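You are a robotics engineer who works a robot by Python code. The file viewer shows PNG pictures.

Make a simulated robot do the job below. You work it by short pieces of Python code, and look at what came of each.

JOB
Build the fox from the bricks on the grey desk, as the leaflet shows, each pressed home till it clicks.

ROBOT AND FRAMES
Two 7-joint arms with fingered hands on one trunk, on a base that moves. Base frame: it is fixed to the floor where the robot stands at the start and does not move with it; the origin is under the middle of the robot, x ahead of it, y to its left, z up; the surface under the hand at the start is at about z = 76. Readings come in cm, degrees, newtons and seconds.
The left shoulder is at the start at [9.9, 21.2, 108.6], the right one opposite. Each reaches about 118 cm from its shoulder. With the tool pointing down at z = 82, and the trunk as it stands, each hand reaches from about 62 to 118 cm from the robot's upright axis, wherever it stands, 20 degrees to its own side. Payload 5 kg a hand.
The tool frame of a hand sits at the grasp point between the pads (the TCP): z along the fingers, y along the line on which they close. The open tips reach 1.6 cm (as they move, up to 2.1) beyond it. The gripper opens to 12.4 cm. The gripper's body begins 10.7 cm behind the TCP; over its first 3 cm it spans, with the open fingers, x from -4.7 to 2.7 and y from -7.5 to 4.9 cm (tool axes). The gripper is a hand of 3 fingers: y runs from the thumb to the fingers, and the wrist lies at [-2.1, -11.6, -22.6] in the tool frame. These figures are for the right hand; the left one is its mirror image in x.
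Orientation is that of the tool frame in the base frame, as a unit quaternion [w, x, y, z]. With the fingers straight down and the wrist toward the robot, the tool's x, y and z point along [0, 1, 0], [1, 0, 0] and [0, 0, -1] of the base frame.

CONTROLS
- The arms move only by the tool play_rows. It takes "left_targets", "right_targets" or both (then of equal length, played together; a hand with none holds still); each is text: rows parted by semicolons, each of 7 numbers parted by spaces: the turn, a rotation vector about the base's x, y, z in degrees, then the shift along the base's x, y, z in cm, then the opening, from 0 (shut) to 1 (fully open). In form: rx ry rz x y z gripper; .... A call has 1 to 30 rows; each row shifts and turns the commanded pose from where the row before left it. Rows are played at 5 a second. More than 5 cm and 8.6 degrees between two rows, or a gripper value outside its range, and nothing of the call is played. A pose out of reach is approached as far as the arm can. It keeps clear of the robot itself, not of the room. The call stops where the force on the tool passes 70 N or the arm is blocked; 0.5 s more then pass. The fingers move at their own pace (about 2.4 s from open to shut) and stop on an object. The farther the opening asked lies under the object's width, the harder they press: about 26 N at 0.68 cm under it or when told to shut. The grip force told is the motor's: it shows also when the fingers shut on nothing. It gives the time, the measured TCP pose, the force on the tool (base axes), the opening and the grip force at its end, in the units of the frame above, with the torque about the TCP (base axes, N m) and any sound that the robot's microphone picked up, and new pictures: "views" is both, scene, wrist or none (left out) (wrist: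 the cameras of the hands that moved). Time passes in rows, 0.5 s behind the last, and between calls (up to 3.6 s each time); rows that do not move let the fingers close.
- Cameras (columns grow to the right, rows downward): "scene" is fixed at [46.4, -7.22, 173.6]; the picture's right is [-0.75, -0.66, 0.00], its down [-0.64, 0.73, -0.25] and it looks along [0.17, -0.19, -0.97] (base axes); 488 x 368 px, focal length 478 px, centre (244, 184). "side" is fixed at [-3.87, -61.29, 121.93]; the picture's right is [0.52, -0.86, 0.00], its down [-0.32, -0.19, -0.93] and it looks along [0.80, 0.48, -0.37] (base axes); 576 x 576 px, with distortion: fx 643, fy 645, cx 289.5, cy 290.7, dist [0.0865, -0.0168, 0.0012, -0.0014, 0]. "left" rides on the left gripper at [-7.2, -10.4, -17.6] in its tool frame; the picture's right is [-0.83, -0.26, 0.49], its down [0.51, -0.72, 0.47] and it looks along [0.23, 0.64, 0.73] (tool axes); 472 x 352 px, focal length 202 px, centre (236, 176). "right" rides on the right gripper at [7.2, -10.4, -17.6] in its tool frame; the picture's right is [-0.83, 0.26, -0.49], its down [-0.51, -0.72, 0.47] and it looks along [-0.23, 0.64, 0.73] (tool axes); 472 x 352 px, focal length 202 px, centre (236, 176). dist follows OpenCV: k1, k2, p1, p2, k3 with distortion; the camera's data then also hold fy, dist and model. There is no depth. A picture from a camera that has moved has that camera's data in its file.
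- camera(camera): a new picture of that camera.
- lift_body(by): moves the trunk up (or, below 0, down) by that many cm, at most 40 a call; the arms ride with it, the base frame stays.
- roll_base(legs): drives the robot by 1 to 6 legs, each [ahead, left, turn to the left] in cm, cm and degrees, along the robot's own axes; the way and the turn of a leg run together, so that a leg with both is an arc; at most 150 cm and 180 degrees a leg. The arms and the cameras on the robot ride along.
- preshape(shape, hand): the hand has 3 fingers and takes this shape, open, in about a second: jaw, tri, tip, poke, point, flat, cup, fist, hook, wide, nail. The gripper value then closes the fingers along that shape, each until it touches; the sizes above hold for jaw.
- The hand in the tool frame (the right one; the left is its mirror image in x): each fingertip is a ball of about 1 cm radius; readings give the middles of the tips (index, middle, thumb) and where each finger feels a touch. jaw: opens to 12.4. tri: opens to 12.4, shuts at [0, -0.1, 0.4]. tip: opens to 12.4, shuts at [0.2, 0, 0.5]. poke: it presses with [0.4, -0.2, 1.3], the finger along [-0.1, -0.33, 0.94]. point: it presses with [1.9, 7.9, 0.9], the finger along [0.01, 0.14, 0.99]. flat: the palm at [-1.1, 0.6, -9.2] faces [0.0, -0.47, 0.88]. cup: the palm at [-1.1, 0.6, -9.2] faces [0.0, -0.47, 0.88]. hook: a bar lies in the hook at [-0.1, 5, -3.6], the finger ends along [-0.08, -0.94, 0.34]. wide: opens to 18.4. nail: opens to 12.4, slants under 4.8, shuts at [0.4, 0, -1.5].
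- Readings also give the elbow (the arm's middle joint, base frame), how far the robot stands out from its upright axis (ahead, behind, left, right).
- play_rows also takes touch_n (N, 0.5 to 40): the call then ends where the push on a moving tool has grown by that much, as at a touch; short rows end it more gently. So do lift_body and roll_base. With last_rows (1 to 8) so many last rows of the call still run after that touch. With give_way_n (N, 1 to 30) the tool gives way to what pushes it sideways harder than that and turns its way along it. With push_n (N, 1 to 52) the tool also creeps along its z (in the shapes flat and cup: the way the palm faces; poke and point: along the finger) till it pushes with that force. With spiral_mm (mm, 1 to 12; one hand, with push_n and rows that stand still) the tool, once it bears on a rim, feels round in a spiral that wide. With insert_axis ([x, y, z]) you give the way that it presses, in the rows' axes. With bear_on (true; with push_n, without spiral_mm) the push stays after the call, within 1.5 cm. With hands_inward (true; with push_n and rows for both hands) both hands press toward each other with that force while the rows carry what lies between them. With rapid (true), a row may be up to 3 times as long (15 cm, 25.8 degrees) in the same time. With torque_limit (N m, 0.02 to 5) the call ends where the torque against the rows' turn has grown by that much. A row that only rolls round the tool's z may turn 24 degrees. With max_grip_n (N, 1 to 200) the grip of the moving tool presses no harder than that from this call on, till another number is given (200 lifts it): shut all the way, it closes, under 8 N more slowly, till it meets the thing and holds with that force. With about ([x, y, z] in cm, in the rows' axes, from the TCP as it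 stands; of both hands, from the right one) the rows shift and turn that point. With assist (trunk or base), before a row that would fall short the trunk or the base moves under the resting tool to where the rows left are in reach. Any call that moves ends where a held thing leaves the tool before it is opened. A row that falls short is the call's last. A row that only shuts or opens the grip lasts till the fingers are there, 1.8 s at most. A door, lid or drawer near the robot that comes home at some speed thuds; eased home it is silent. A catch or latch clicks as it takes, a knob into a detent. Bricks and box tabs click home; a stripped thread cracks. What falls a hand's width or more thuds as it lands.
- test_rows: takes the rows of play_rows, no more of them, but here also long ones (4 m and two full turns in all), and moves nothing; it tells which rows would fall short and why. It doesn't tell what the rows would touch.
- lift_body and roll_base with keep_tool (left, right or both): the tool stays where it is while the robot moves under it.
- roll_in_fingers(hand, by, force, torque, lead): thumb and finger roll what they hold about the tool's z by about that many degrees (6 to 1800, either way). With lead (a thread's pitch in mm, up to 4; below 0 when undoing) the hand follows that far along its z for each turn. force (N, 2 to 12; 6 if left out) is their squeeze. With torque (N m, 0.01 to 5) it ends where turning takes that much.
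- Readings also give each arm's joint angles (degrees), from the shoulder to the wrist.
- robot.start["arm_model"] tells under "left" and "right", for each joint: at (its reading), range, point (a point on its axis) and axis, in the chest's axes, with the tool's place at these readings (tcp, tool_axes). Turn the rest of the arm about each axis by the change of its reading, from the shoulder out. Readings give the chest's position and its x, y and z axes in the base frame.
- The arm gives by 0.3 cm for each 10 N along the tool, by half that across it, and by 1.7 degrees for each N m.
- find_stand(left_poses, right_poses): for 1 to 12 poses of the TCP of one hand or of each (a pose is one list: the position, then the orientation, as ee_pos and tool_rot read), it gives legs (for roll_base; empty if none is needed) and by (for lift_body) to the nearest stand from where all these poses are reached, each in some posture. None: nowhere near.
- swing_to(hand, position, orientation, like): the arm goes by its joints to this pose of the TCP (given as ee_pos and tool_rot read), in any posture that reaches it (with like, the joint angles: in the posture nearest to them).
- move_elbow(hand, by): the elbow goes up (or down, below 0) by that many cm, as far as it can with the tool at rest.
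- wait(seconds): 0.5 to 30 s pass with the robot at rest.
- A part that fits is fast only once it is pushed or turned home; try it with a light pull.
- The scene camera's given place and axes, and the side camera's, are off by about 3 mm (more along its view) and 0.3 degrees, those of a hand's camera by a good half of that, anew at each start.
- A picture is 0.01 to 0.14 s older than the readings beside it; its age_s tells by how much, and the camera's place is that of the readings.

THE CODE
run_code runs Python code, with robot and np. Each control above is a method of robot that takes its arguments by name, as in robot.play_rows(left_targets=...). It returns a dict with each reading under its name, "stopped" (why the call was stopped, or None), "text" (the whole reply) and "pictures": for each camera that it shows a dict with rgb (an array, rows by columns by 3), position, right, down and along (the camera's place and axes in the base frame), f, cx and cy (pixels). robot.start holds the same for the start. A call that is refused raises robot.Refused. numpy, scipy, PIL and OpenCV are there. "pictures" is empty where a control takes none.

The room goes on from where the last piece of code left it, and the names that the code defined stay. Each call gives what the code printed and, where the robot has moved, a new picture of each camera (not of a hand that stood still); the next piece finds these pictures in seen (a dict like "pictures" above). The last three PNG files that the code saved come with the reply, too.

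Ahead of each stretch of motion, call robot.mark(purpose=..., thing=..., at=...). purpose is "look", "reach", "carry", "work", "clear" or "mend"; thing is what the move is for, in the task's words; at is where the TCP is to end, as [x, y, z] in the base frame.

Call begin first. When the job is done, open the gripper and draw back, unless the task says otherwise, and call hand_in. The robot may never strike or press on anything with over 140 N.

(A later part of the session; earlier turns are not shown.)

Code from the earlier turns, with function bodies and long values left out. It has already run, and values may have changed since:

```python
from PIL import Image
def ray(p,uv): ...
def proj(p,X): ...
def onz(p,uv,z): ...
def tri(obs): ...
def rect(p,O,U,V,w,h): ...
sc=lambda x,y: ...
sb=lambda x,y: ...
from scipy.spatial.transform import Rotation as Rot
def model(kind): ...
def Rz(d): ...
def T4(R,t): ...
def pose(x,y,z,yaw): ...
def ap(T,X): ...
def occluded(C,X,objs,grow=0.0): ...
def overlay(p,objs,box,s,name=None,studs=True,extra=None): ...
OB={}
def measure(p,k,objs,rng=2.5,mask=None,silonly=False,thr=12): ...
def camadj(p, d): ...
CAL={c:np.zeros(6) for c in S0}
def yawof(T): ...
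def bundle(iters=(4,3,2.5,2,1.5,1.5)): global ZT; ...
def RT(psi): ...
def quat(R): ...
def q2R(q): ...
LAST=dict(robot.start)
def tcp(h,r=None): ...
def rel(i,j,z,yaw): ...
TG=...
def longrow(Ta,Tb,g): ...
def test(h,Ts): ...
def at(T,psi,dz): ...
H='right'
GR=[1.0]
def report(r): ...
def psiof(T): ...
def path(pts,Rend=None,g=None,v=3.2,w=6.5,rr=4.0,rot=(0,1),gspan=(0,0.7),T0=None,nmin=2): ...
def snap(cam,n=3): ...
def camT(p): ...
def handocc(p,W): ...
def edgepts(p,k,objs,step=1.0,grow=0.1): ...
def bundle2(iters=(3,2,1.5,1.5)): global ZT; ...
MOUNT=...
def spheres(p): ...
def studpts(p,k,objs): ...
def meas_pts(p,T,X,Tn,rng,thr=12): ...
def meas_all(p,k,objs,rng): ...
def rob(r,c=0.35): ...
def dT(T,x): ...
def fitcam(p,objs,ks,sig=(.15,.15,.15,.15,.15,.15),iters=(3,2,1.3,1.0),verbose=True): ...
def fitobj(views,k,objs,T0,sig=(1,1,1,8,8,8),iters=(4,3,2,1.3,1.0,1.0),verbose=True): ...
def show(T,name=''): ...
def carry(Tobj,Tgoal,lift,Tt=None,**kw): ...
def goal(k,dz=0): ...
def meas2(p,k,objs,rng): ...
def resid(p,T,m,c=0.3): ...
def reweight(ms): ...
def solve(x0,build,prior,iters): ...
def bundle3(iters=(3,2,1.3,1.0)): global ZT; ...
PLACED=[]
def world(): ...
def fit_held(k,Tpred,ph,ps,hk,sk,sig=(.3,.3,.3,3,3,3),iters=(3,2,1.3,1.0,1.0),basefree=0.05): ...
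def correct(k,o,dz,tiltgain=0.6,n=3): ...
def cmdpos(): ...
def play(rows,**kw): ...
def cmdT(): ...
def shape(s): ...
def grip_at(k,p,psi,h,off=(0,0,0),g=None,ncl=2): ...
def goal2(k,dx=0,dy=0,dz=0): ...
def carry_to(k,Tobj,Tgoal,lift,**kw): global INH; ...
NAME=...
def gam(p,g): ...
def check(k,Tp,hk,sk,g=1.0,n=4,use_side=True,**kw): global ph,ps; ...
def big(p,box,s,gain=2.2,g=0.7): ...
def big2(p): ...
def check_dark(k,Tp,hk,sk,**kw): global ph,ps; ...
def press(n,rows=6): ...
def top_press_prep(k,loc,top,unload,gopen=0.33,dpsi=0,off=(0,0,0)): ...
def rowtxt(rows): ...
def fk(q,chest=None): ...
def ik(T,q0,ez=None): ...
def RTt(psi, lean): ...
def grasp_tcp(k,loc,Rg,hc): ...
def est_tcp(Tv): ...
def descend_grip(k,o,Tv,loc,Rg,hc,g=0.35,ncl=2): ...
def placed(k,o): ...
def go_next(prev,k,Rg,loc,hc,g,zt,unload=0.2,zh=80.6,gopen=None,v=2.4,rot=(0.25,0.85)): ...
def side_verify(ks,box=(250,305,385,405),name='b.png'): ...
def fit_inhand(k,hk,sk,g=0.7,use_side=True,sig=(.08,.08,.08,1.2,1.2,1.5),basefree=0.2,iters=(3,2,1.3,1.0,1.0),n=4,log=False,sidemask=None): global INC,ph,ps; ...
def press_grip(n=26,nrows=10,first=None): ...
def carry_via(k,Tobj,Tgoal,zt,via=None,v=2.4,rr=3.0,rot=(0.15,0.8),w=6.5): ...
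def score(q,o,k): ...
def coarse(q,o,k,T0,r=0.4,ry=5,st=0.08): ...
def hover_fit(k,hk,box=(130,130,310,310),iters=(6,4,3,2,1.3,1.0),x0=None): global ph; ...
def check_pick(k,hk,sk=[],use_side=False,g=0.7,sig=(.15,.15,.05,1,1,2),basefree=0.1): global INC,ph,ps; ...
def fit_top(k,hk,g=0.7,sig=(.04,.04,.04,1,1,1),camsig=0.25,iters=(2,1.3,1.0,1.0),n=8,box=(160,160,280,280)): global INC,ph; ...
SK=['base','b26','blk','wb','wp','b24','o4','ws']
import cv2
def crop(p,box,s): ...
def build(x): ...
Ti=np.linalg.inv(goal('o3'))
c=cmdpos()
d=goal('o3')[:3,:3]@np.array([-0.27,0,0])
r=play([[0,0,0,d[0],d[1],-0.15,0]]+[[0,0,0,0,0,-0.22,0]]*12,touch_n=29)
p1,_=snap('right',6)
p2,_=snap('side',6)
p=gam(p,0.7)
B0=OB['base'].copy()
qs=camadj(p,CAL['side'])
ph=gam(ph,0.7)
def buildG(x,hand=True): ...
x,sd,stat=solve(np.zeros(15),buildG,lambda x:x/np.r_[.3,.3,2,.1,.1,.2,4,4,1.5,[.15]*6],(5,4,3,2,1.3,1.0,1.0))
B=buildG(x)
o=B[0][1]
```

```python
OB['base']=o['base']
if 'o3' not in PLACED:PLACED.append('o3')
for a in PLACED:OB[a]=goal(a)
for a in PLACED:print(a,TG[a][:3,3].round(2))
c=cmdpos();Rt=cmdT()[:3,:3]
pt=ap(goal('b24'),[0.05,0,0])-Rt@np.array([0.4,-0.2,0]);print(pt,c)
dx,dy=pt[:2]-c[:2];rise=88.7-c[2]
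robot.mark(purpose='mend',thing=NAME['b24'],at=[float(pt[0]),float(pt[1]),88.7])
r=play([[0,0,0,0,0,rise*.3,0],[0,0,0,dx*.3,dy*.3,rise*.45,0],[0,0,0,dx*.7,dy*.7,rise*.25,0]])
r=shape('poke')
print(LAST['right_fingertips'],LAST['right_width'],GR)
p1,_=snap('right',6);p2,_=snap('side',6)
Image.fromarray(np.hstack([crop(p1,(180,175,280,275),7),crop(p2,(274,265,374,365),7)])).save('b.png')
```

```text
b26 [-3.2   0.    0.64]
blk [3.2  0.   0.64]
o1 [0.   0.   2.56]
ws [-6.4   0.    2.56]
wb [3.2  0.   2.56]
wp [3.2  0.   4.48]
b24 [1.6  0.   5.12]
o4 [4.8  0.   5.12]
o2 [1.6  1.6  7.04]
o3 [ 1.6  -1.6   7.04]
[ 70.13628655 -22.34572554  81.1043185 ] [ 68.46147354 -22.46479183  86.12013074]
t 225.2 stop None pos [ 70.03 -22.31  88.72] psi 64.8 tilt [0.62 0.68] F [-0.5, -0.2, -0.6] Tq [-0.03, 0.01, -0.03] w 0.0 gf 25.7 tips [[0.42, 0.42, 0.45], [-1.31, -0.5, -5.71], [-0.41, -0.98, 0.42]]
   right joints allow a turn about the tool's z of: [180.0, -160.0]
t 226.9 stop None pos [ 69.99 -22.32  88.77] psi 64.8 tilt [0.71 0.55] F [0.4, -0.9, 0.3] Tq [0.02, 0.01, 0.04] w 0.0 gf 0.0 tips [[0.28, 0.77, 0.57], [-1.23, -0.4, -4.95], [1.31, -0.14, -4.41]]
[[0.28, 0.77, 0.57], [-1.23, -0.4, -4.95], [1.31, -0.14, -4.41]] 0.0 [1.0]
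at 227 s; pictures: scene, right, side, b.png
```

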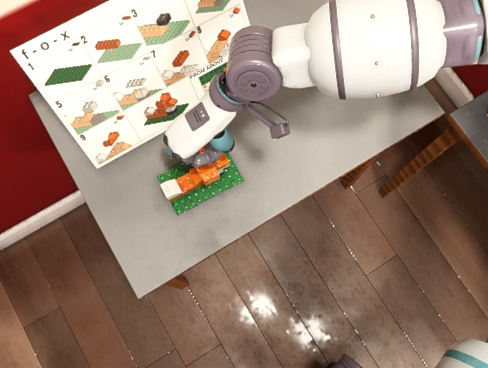

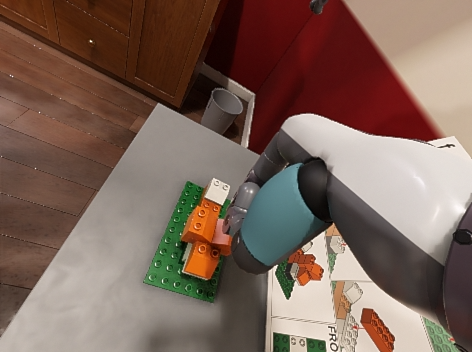

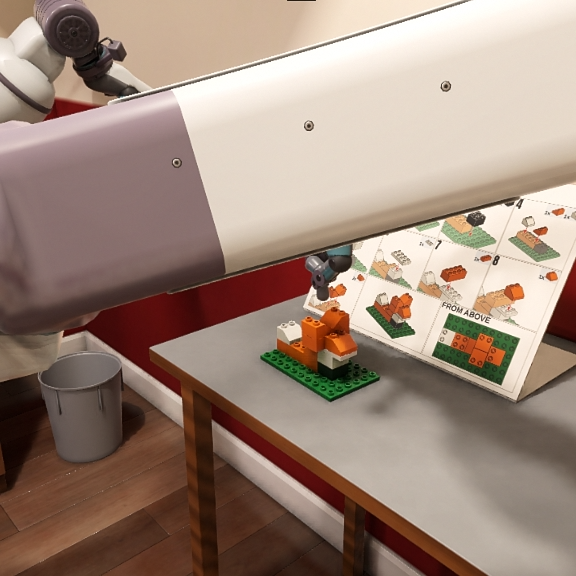

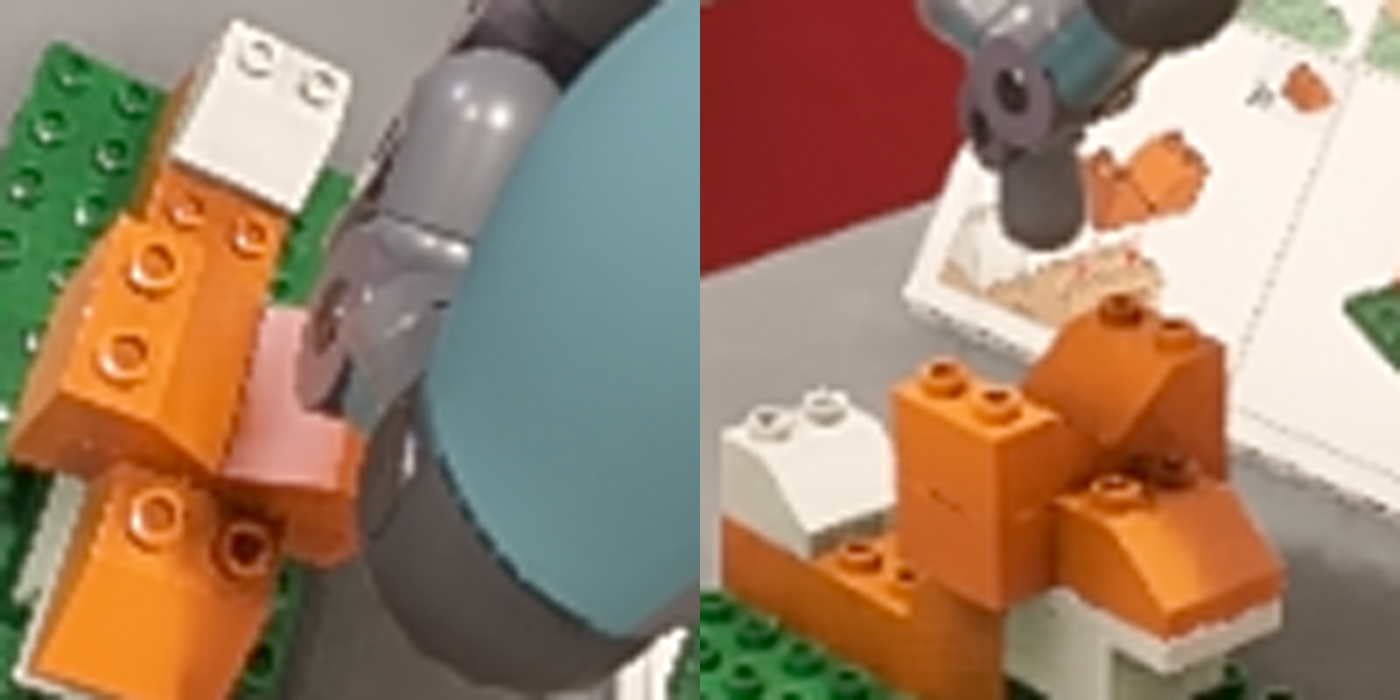

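```python
p,_=snap('side',12);p=gam(p,0.7);B0=OB['base'].copy();qs=camadj(p,CAL['side'])
ph,_=snap('right',12);ph=gam(ph,0.7)
ALL=['base','b26','blk','o1','ws','wb','wp','b24','o4','o2','o3']
def rg(T,x):return T@T4(Rot.from_rotvec(x[3:6],degrees=True).as_matrix(),x[:3])@np.linalg.inv(T)
def buildH(x):
    o=dict(OB);o['base']=dT(B0,np.array([x[0],x[1],0,0,0,x[2]]))
    for a in PLACED:o[a]=o['base']@TG[a]
    G1=rg(o['wp'],x[15:21]);G=rg(o['b24'],x[3:9]);G3=rg(o['o3'],x[21:27]);G2=rg(o['o2'],x[27:33])
    o['o3']=G3@o['o3'];o['o2']=G2@o['o2']
    for a in ['b24','o2','o3']:o[a]=G@o[a]
    for a in ['wp','o4']:o[a]=G1@o[a]
    return [(qs,o,ALL),(camadj(ph,CAL['right']+x[9:15]),o,['base','b26','ws','o4','wp','b24','o3','o2'])]
sg=np.r_[.3,.3,2,.05,.05,.2,4,4,1.5,[.15]*6,.03,.03,.1,2,2,.7,.02,.02,.1,1,1,.5,.02,.02,.1,1,1,.5]
x,sd,stat=solve(np.zeros(33),buildH,lambda x:x/sg,(5,4,3,2,1.3,1.0,1.0))
print('base',x[:3].round(2),'\nb24',x[3:9].round(2),sd[3:9].round(2),'\nwp+o4',x[15:21].round(2),sd[15:21].round(2),'\no3 on b24',x[21:27].round(2),sd[21:27].round(2),'\no2 on b24',x[27:33].round(2),sd[27:33].round(2),'\ncam',x[9:15].round(2));print(stat)
B=buildH(x);o=B[0][1]
Tv=camT(camadj(ph,x[9:15]))@np.linalg.inv(MOUNT);tip=np.array(LAST['right_fingertips'])[0]
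Bi=np.linalg.inv(o['base']);print('index in plate frame: reading',ap(Bi,ap(tcp(H),tip)).round(2),'vision',ap(Bi,ap(Tv,tip)).round(2),'cmd',ap(Bi,ap(cmdT(),tip)).round(2))
Image.fromarray(np.hstack([overlay(B[1][0],o,(170,180,270,280),7),overlay(qs,o,(274,275,374,375),7,extra=np.array([ap(tcp(H),tip),ap(Tv,tip)]))])).save('a.png')
```

```text
base [ 0.   -0.   -0.05] 
b24 [ 0.02  0.02 -0.01 -0.19 -2.75  0.75] [0.02 0.03 0.04 0.59 0.53 0.3 ] 
wp+o4 [ 0.05  0.01 -0.    0.18 -0.66 -0.57] [0.02 0.02 0.03 0.45 0.53 0.33] 
o3 on b24 [ 0.01  0.    0.06 -0.1  -0.08 -0.1 ] [0.02 0.02 0.04 0.67 0.65 0.37] 
o2 on b24 [ 0.01 -0.01 -0.02  0.35  0.82 -0.1 ] [0.02 0.02 0.05 0.71 0.74 0.43] 
cam [ 0.05  0.12  0.19  0.03 -0.01 -0.15]
{(0, 'base'): (558, 0.13), (0, 'b26'): (94, 0.23), (0, 'blk'): (69, 0.13), (0, 'o1'): (12, 0.24), (0, 'ws'): (74, 0.23), (0, 'wb'): (55, 0.12), (0, 'wp'): (64, 0.14), (0, 'b24'): (67, 0.29), (0, 'o4'): (121, 0.2), (0, 'o2'): (67, 0.23), (0, 'o3'): (95, 0.3), (1, 'base'): (401, 0.17), (1, 'b26'): (63, 0.15), (1, 'ws'): (102, 0.13), (1, 'o4'): (173, 0.29), (1, 'wp'): (83, 0.39), (1, 'b24'): (98, 0.25), (1, 'o3'): (159, 0.23), (1, 'o2'): (82, 0.31)}
index in plate frame: reading [ 0.67  0.1  12.22] vision [ 0.76  0.33 12.09] cmd [ 0.65  0.26 12.24]
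at 227 s; pictures: scene, side, a.png
```

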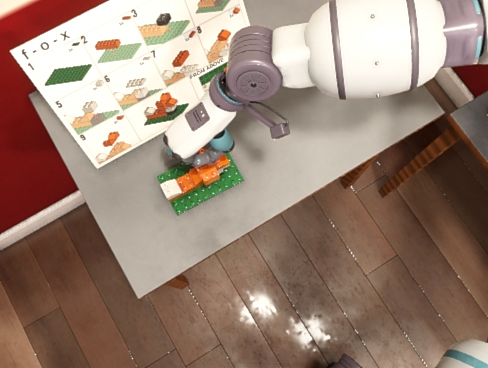

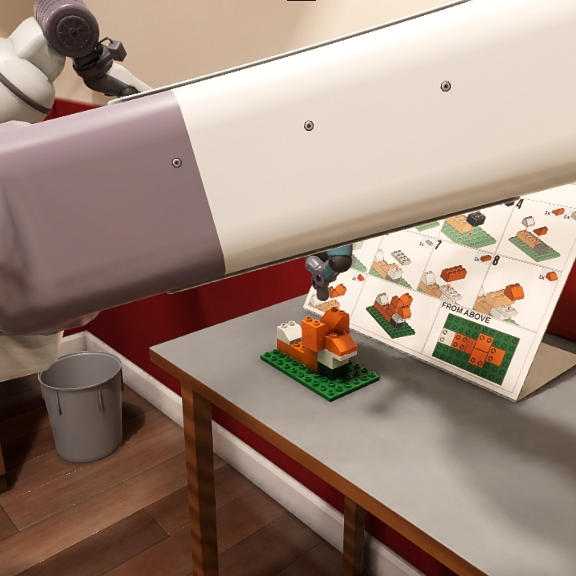

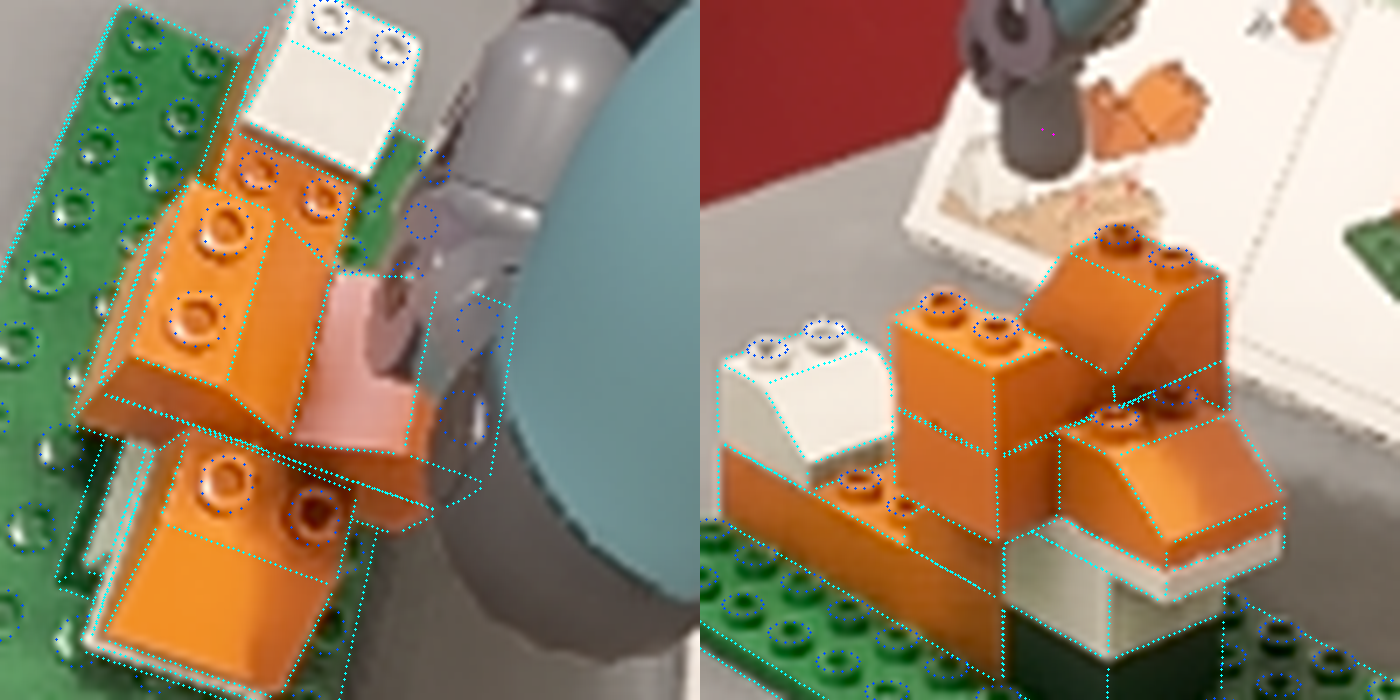

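```python
OB['base']=o['base']
for a in PLACED:OB[a]=goal(a)
d=OB['base'][:3,:3]@np.array([0.92,-0.12,0]);c=cmdpos()
robot.mark(purpose='work',thing=NAME['b24'],at=[float(c[0]+d[0]),float(c[1]+d[1]),float(c[2]-3.55)])
rows=[[0,0,0,d[0]*f,d[1]*f,-0.5,1] for f in (0.4,0.35,0.25,0,0,0)]+[[0,0,0,0,0,-0.22,1]]*12
r=play(rows,touch_n=31)
print(r.get('heard'),r.get('right_touch'),cmdpos().round(2))
print('index in plate frame',ap(np.linalg.inv(OB['base']),ap(tcp(H),np.array(LAST['right_fingertips'])[0])).round(2))
p1,_=snap('right',6);p2,_=snap('side',6)
Image.fromarray(np.hstack([crop(p1,(180,175,280,275),7),crop(p2,(274,275,374,375),7)])).save('b.png')
```

```text
t 230.8 stop stopped in row 17 (right hand): the force on the tool changed by as much as was asked; the commanded pose now lies on the row's line, as far along as the tool got pos [ 69.91 -23.01  85.62] psi 64.6 tilt [ 1.34 -0.3 ] F [-1.0, -0.8, 4.2] Tq [-0.01, 0.0, 0.02] w 0.0 gf 0.0 tips [[0.43, 0.36, 0.53], [-1.25, -0.4, -5.75], [0.81, -0.37, -4.94]]
   right joints allow a turn about the tool's z of: [20.0, -160.0]
   heard: click
   stopped in row 17 (right hand): the force on the tool changed by as much as was asked; the commanded pose now lies on the row's line, as far along as the tool got
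click [[0.12, 0.82, 1.47], None, None] [ 70.04 -23.    85.32]
index in plate frame [1.73 0.08 9.11]
at 231 s; pictures: scene, right, side, b.png
```

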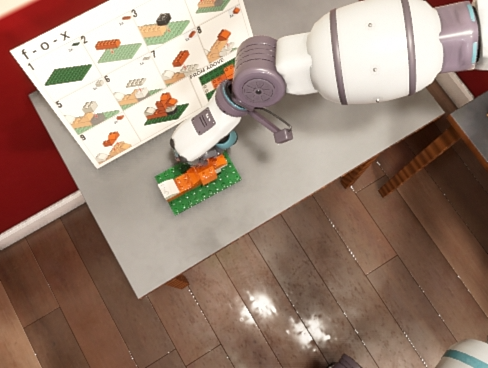

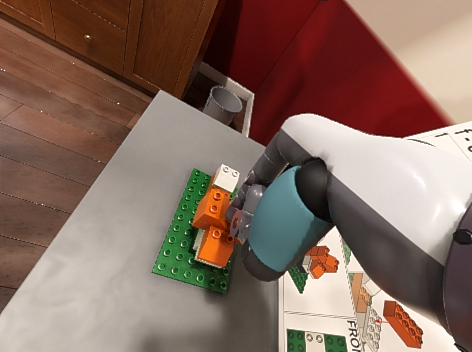

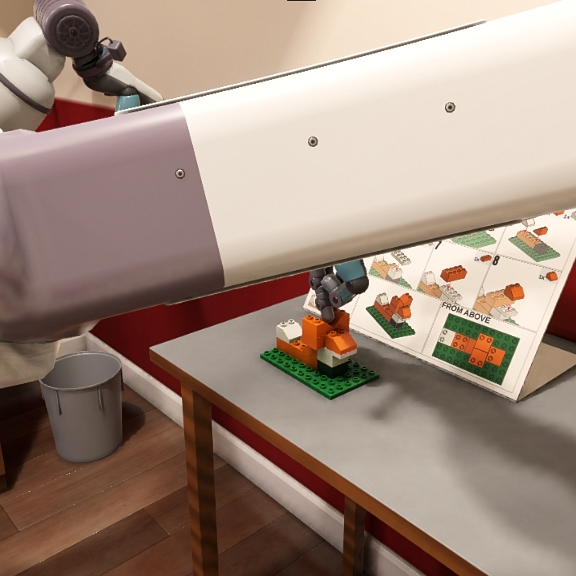

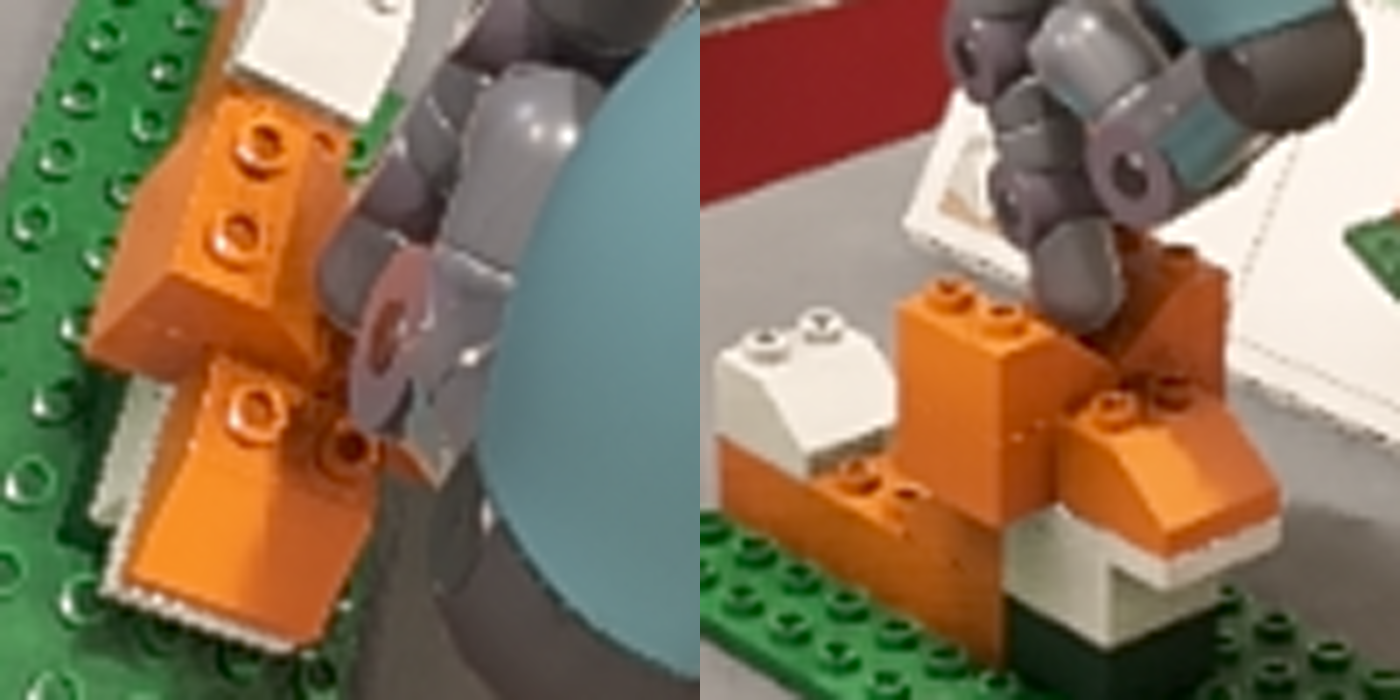

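```python
p,_=snap('side',12);p=gam(p,0.7);qs=camadj(p,CAL['side']);B0=OB['base'].copy()
ph,_=snap('right',12);ph=gam(ph,0.7)
def buildB(x):
    o=dict(OB);o['base']=dT(B0,np.array([x[0],x[1],0,0,0,x[2]]))
    for a in PLACED:o[a]=o['base']@TG[a]
    return [(qs,o,ALL)]
x,sd,stat=solve(np.zeros(3),buildB,lambda x:x/np.r_[.5,.5,3],(5,4,3,2,1.3,1.0));print(x.round(2),stat)
B0=buildB(x)[0][1]['base']
x,sd,stat=solve(np.zeros(33),buildH,lambda x:x/sg,(4,3,2,1.3,1.0,1.0))
print('base',x[:3].round(2),'\nb24',x[3:9].round(2),sd[3:9].round(2),'\nwp+o4',x[15:21].round(2),sd[15:21].round(2),'\no3 on b24',x[21:27].round(2),sd[21:27].round(2),'\no2 on b24',x[27:33].round(2),sd[27:33].round(2),'\ncam',x[9:15].round(2));print(stat)
B=buildH(x);o=B[0][1]
Image.fromarray(np.hstack([overlay(B[1][0],o,(170,170,270,270),7),overlay(qs,o,(274,275,374,375),7)])).save('a.png')
```

```text
[0.4  0.28 0.59] {(0, 'base'): (564, 0.14), (0, 'b26'): (89, 0.25), (0, 'blk'): (67, 0.14), (0, 'o1'): (15, 0.14), (0, 'ws'): (73, 0.13), (0, 'wb'): (61, 0.13), (0, 'wp'): (67, 0.11), (0, 'b24'): (63, 0.29), (0, 'o4'): (122, 0.13), (0, 'o2'): (56, 0.27), (0, 'o3'): (90, 0.38)}
base [ 0.01  0.   -0.05] 
b24 [-0.01  0.03 -0.05 -0.03  0.25  0.41] [0.02 0.03 0.04 0.62 0.55 0.32] 
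wp+o4 [ 0.08  0.04  0.01  1.17 -0.67 -0.6 ] [0.02 0.02 0.03 0.41 0.57 0.3 ] 
o3 on b24 [ 0.   -0.    0.01 -0.39 -0.73  0.03] [0.02 0.02 0.04 0.67 0.68 0.38] 
o2 on b24 [ 0.   -0.   -0.01  0.27 -0.1  -0.03] [0.02 0.02 0.04 0.81 0.81 0.45] 
cam [ 0.19  0.14  0.13 -0.07  0.12 -0.2 ]
{(0, 'base'): (566, 0.13), (0, 'b26'): (90, 0.24), (0, 'blk'): (68, 0.13), (0, 'o1'): (15, 0.12), (0, 'ws'): (74, 0.13), (0, 'wb'): (60, 0.12), (0, 'wp'): (68, 0.16), (0, 'b24'): (61, 0.26), (0, 'o4'): (123, 0.19), (0, 'o2'): (55, 0.17), (0, 'o3'): (90, 0.39), (1, 'base'): (587, 0.22), (1, 'b26'): (55, 0.12), (1, 'ws'): (100, 0.12), (1, 'o4'): (175, 0.29), (1, 'wp'): (77, 0.33), (1, 'b24'): (88, 0.18), (1, 'o3'): (148, 0.13), (1, 'o2'): (30, 0.32)}
at 231 s; pictures: a.png
```

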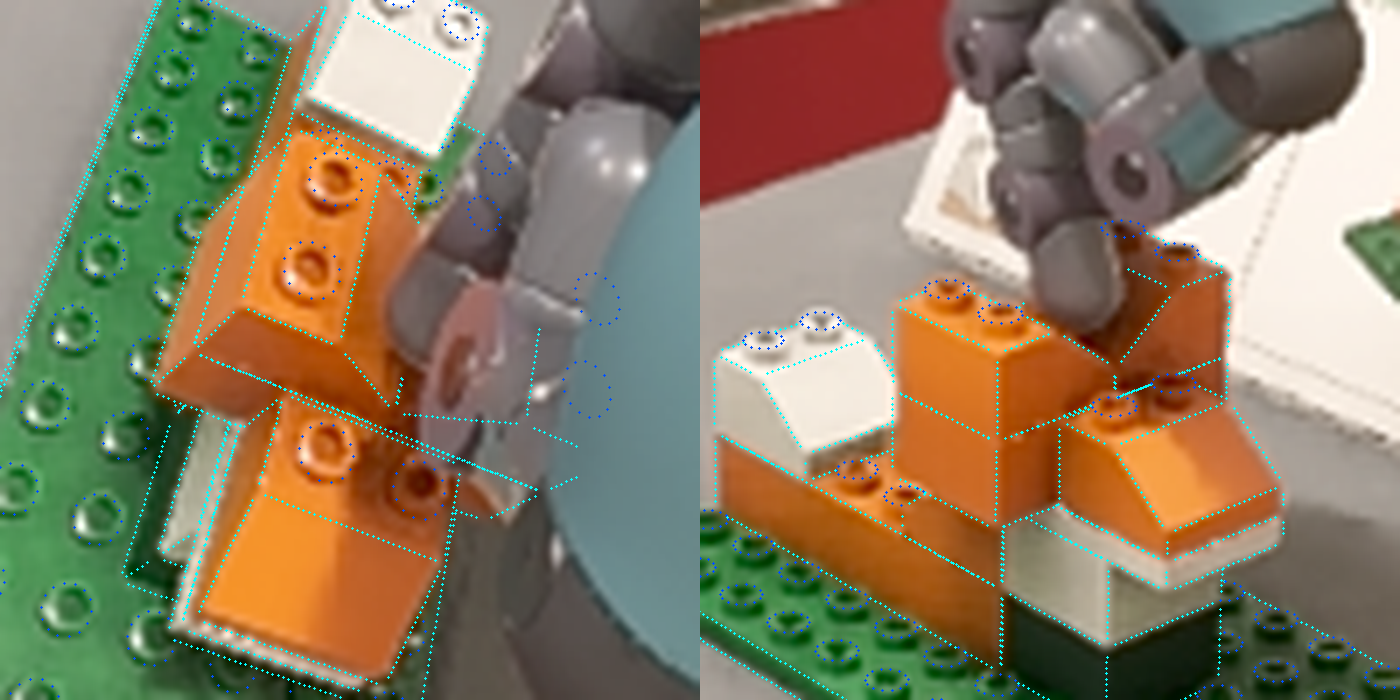

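```python
OB['base']=o['base']
for a in PLACED:OB[a]=goal(a)
T0=cmdT();c=T0[:3,3];end=[66.0,-32.0,98.0]
rows=path([[c[0],c[1],92.5],end],None,T0=T0,v=2.8,rr=3.5)
t=robot.test_rows(right_targets=rowtxt(rows))['text'].split('\n')[0];print(t,len(rows));assert t.startswith('every')
print((c+np.cumsum(np.array(rows)[:,3:6],0)).round(1))
robot.mark(purpose='clear',thing='the fox',at=end)
r=play(rows);print(r['right_elbow'],r.get('heard'))
r=shape('jaw')
```

```text
every row is in reach 9
[[ 70.  -23.   86.2]
 [ 70.  -23.   87.9]
 [ 70.  -23.1  90.1]
 [ 69.6 -24.   92.6]
 [ 68.7 -26.   94.3]
 [ 67.7 -28.1  95.6]
 [ 66.9 -30.   96.8]
 [ 66.3 -31.3  97.6]
 [ 66.  -32.   98. ]]
t 233.0 stop None pos [ 65.92 -32.    97.89] psi 64.5 tilt [ 1.23 -0.28] F [1.0, -0.7, -0.6] Tq [0.01, -0.01, 0.01] w 0.0 gf 0.2 tips [[0.54, 0.09, 0.37], [-1.25, -0.4, -5.75], [0.81, -0.37, -4.94]]
   right joints allow a turn about the tool's z of: [190.0, -150.0]
[24.36, -65.5, 119.21] None
t 233.9 stop None pos [ 65.95 -31.96  97.86] psi 64.6 tilt [ 1.14 -0.14] F [0.9, 0.0, -1.1] Tq [-0.03, -0.01, 0.03] w 11.76 gf 0.1 tips [[0.78, 6.69, 0.51], [-1.61, 6.83, 0.6], [-0.04, -6.94, 0.32]]
at 234 s; pictures: scene, right, side
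```

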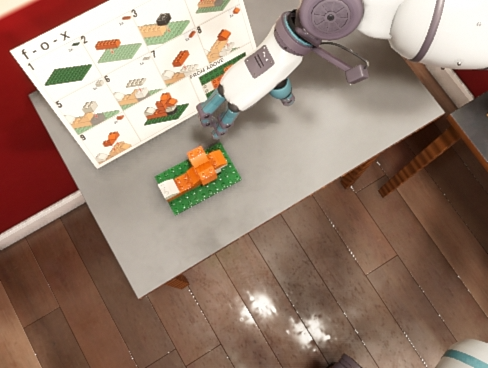

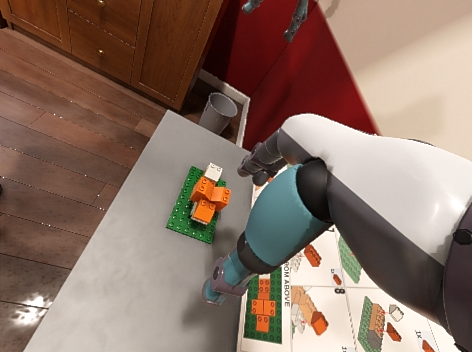

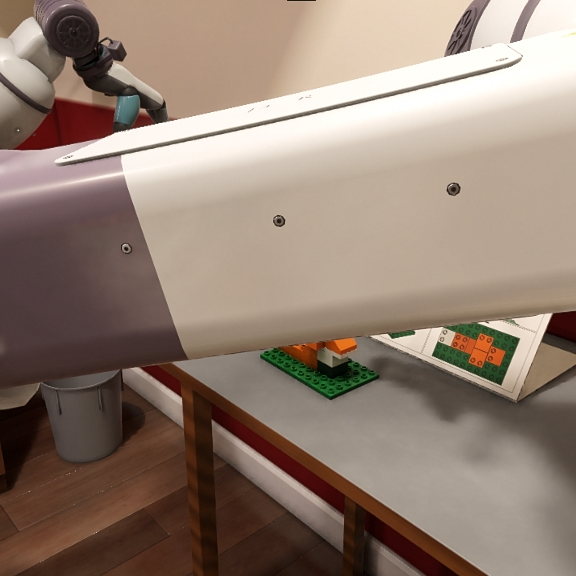

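```python
pA,_=snap('scene',10);pH,_=snap('right',10);pS,_=snap('side',8)
ps_old=p  # side view just before drawing back
def crop2(im,box,s):
    im=im[box[1]:box[3],box[0]:box[2]].astype(np.float32)
    return np.clip(cv2.resize(im,None,fx=s,fy=s,interpolation=cv2.INTER_CUBIC),0,255).astype(np.uint8)
top=np.hstack([crop2(pA['rgb'],(150,130,250,230),6),crop2(pH['rgb'],(150,152,250,252),6)])
bot=np.hstack([crop2(pS['rgb'],(425,300,525,400),6),crop2(pA['rgb'],(130,70,205,145),8)])
Image.fromarray(np.vstack([top,bot])).save('a.png')
qs=camadj(gam(pS,0.7),CAL['side']);B0=OB['base'].copy();pHg=gam(pH,0.7)
def buildF(x):
    o=dict(OB);o['base']=dT(B0,np.array([x[0],x[1],0,0,0,x[2]]))
    for a in PLACED:o[a]=o['base']@TG[a]
    return [(camadj(pHg,CAL['right']+x[3:9]),o,ALL),(camadj(gam(pA,0.7),CAL['scene']),o,['base','ws','o4','o2','o3'])]
try:
    x,sd,stat=solve(np.zeros(9),buildF,lambda x:x/np.r_[.2,.2,1,[.15]*6],(4,3,2,1.3,1.0));print(x.round(2),stat)
    B=buildF(x);Image.fromarray(np.hstack([overlay(B[0][0],B[0][1],(155,157,245,247),8),overlay(B[1][0],B[1][1],(152,132,242,222),8)])).save('b.png')
except Exception as e:print(e)
```

```text
[-0.02 -0.   -0.12  0.11  0.13  0.08  0.1   0.15  0.02] {(0, 'base'): (257, 0.18), (0, 'b26'): (24, 0.33), (0, 'blk'): (32, 0.25), (0, 'ws'): (54, 0.24), (0, 'wb'): (19, 0.22), (0, 'wp'): (52, 0.25), (0, 'b24'): (61, 0.26), (0, 'o4'): (90, 0.2), (0, 'o2'): (74, 0.24), (0, 'o3'): (78, 0.18), (1, 'base'): (256, 0.25), (1, 'ws'): (72, 0.19), (1, 'o4'): (51, 0.2), (1, 'o2'): (74, 0.36), (1, 'o3'): (73, 0.37)}
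at 234 s; pictures: a.png, b.png
```

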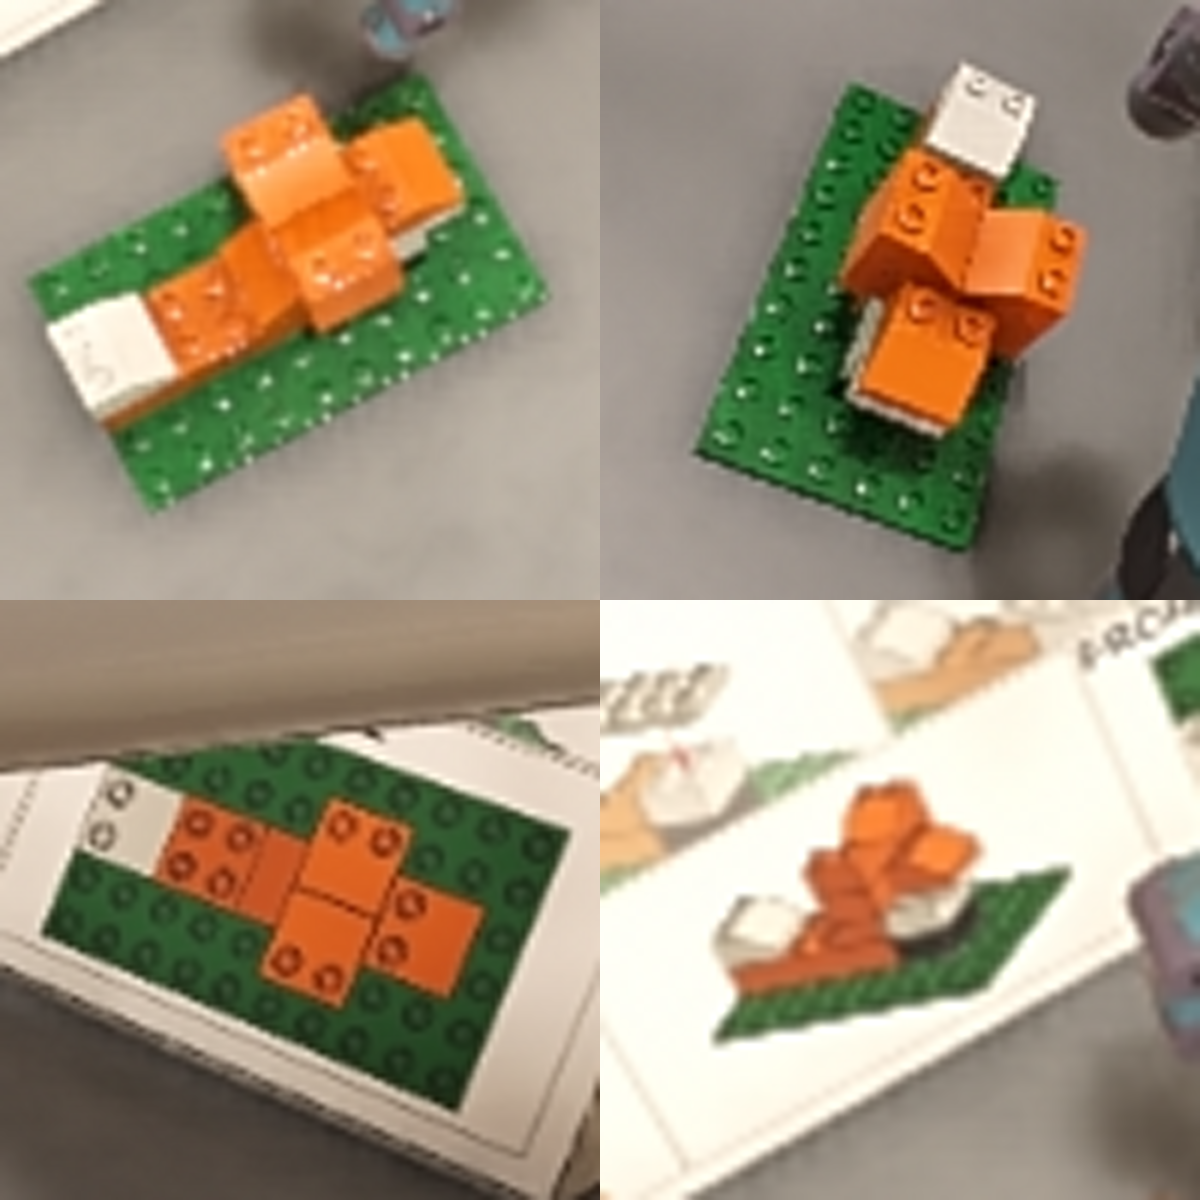

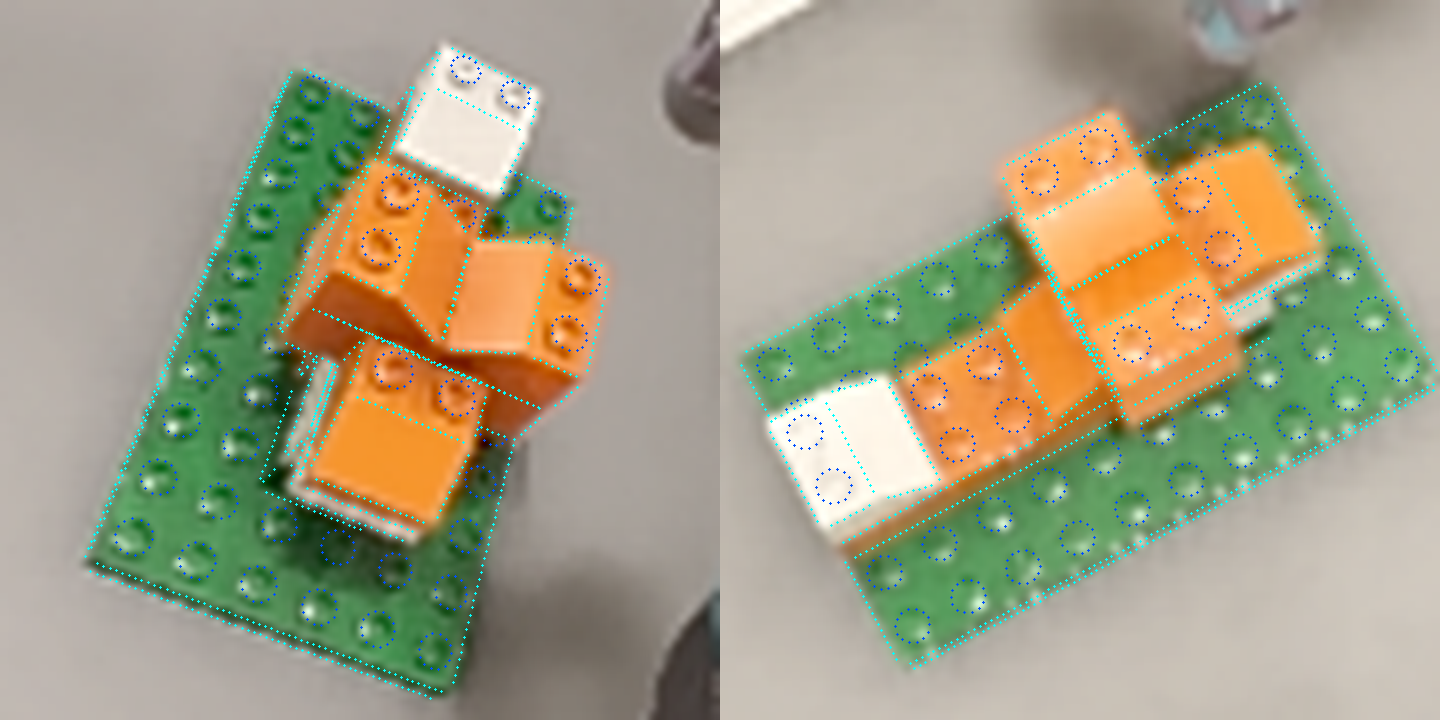

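Request:
hand_in()

```text
Handed in.
```

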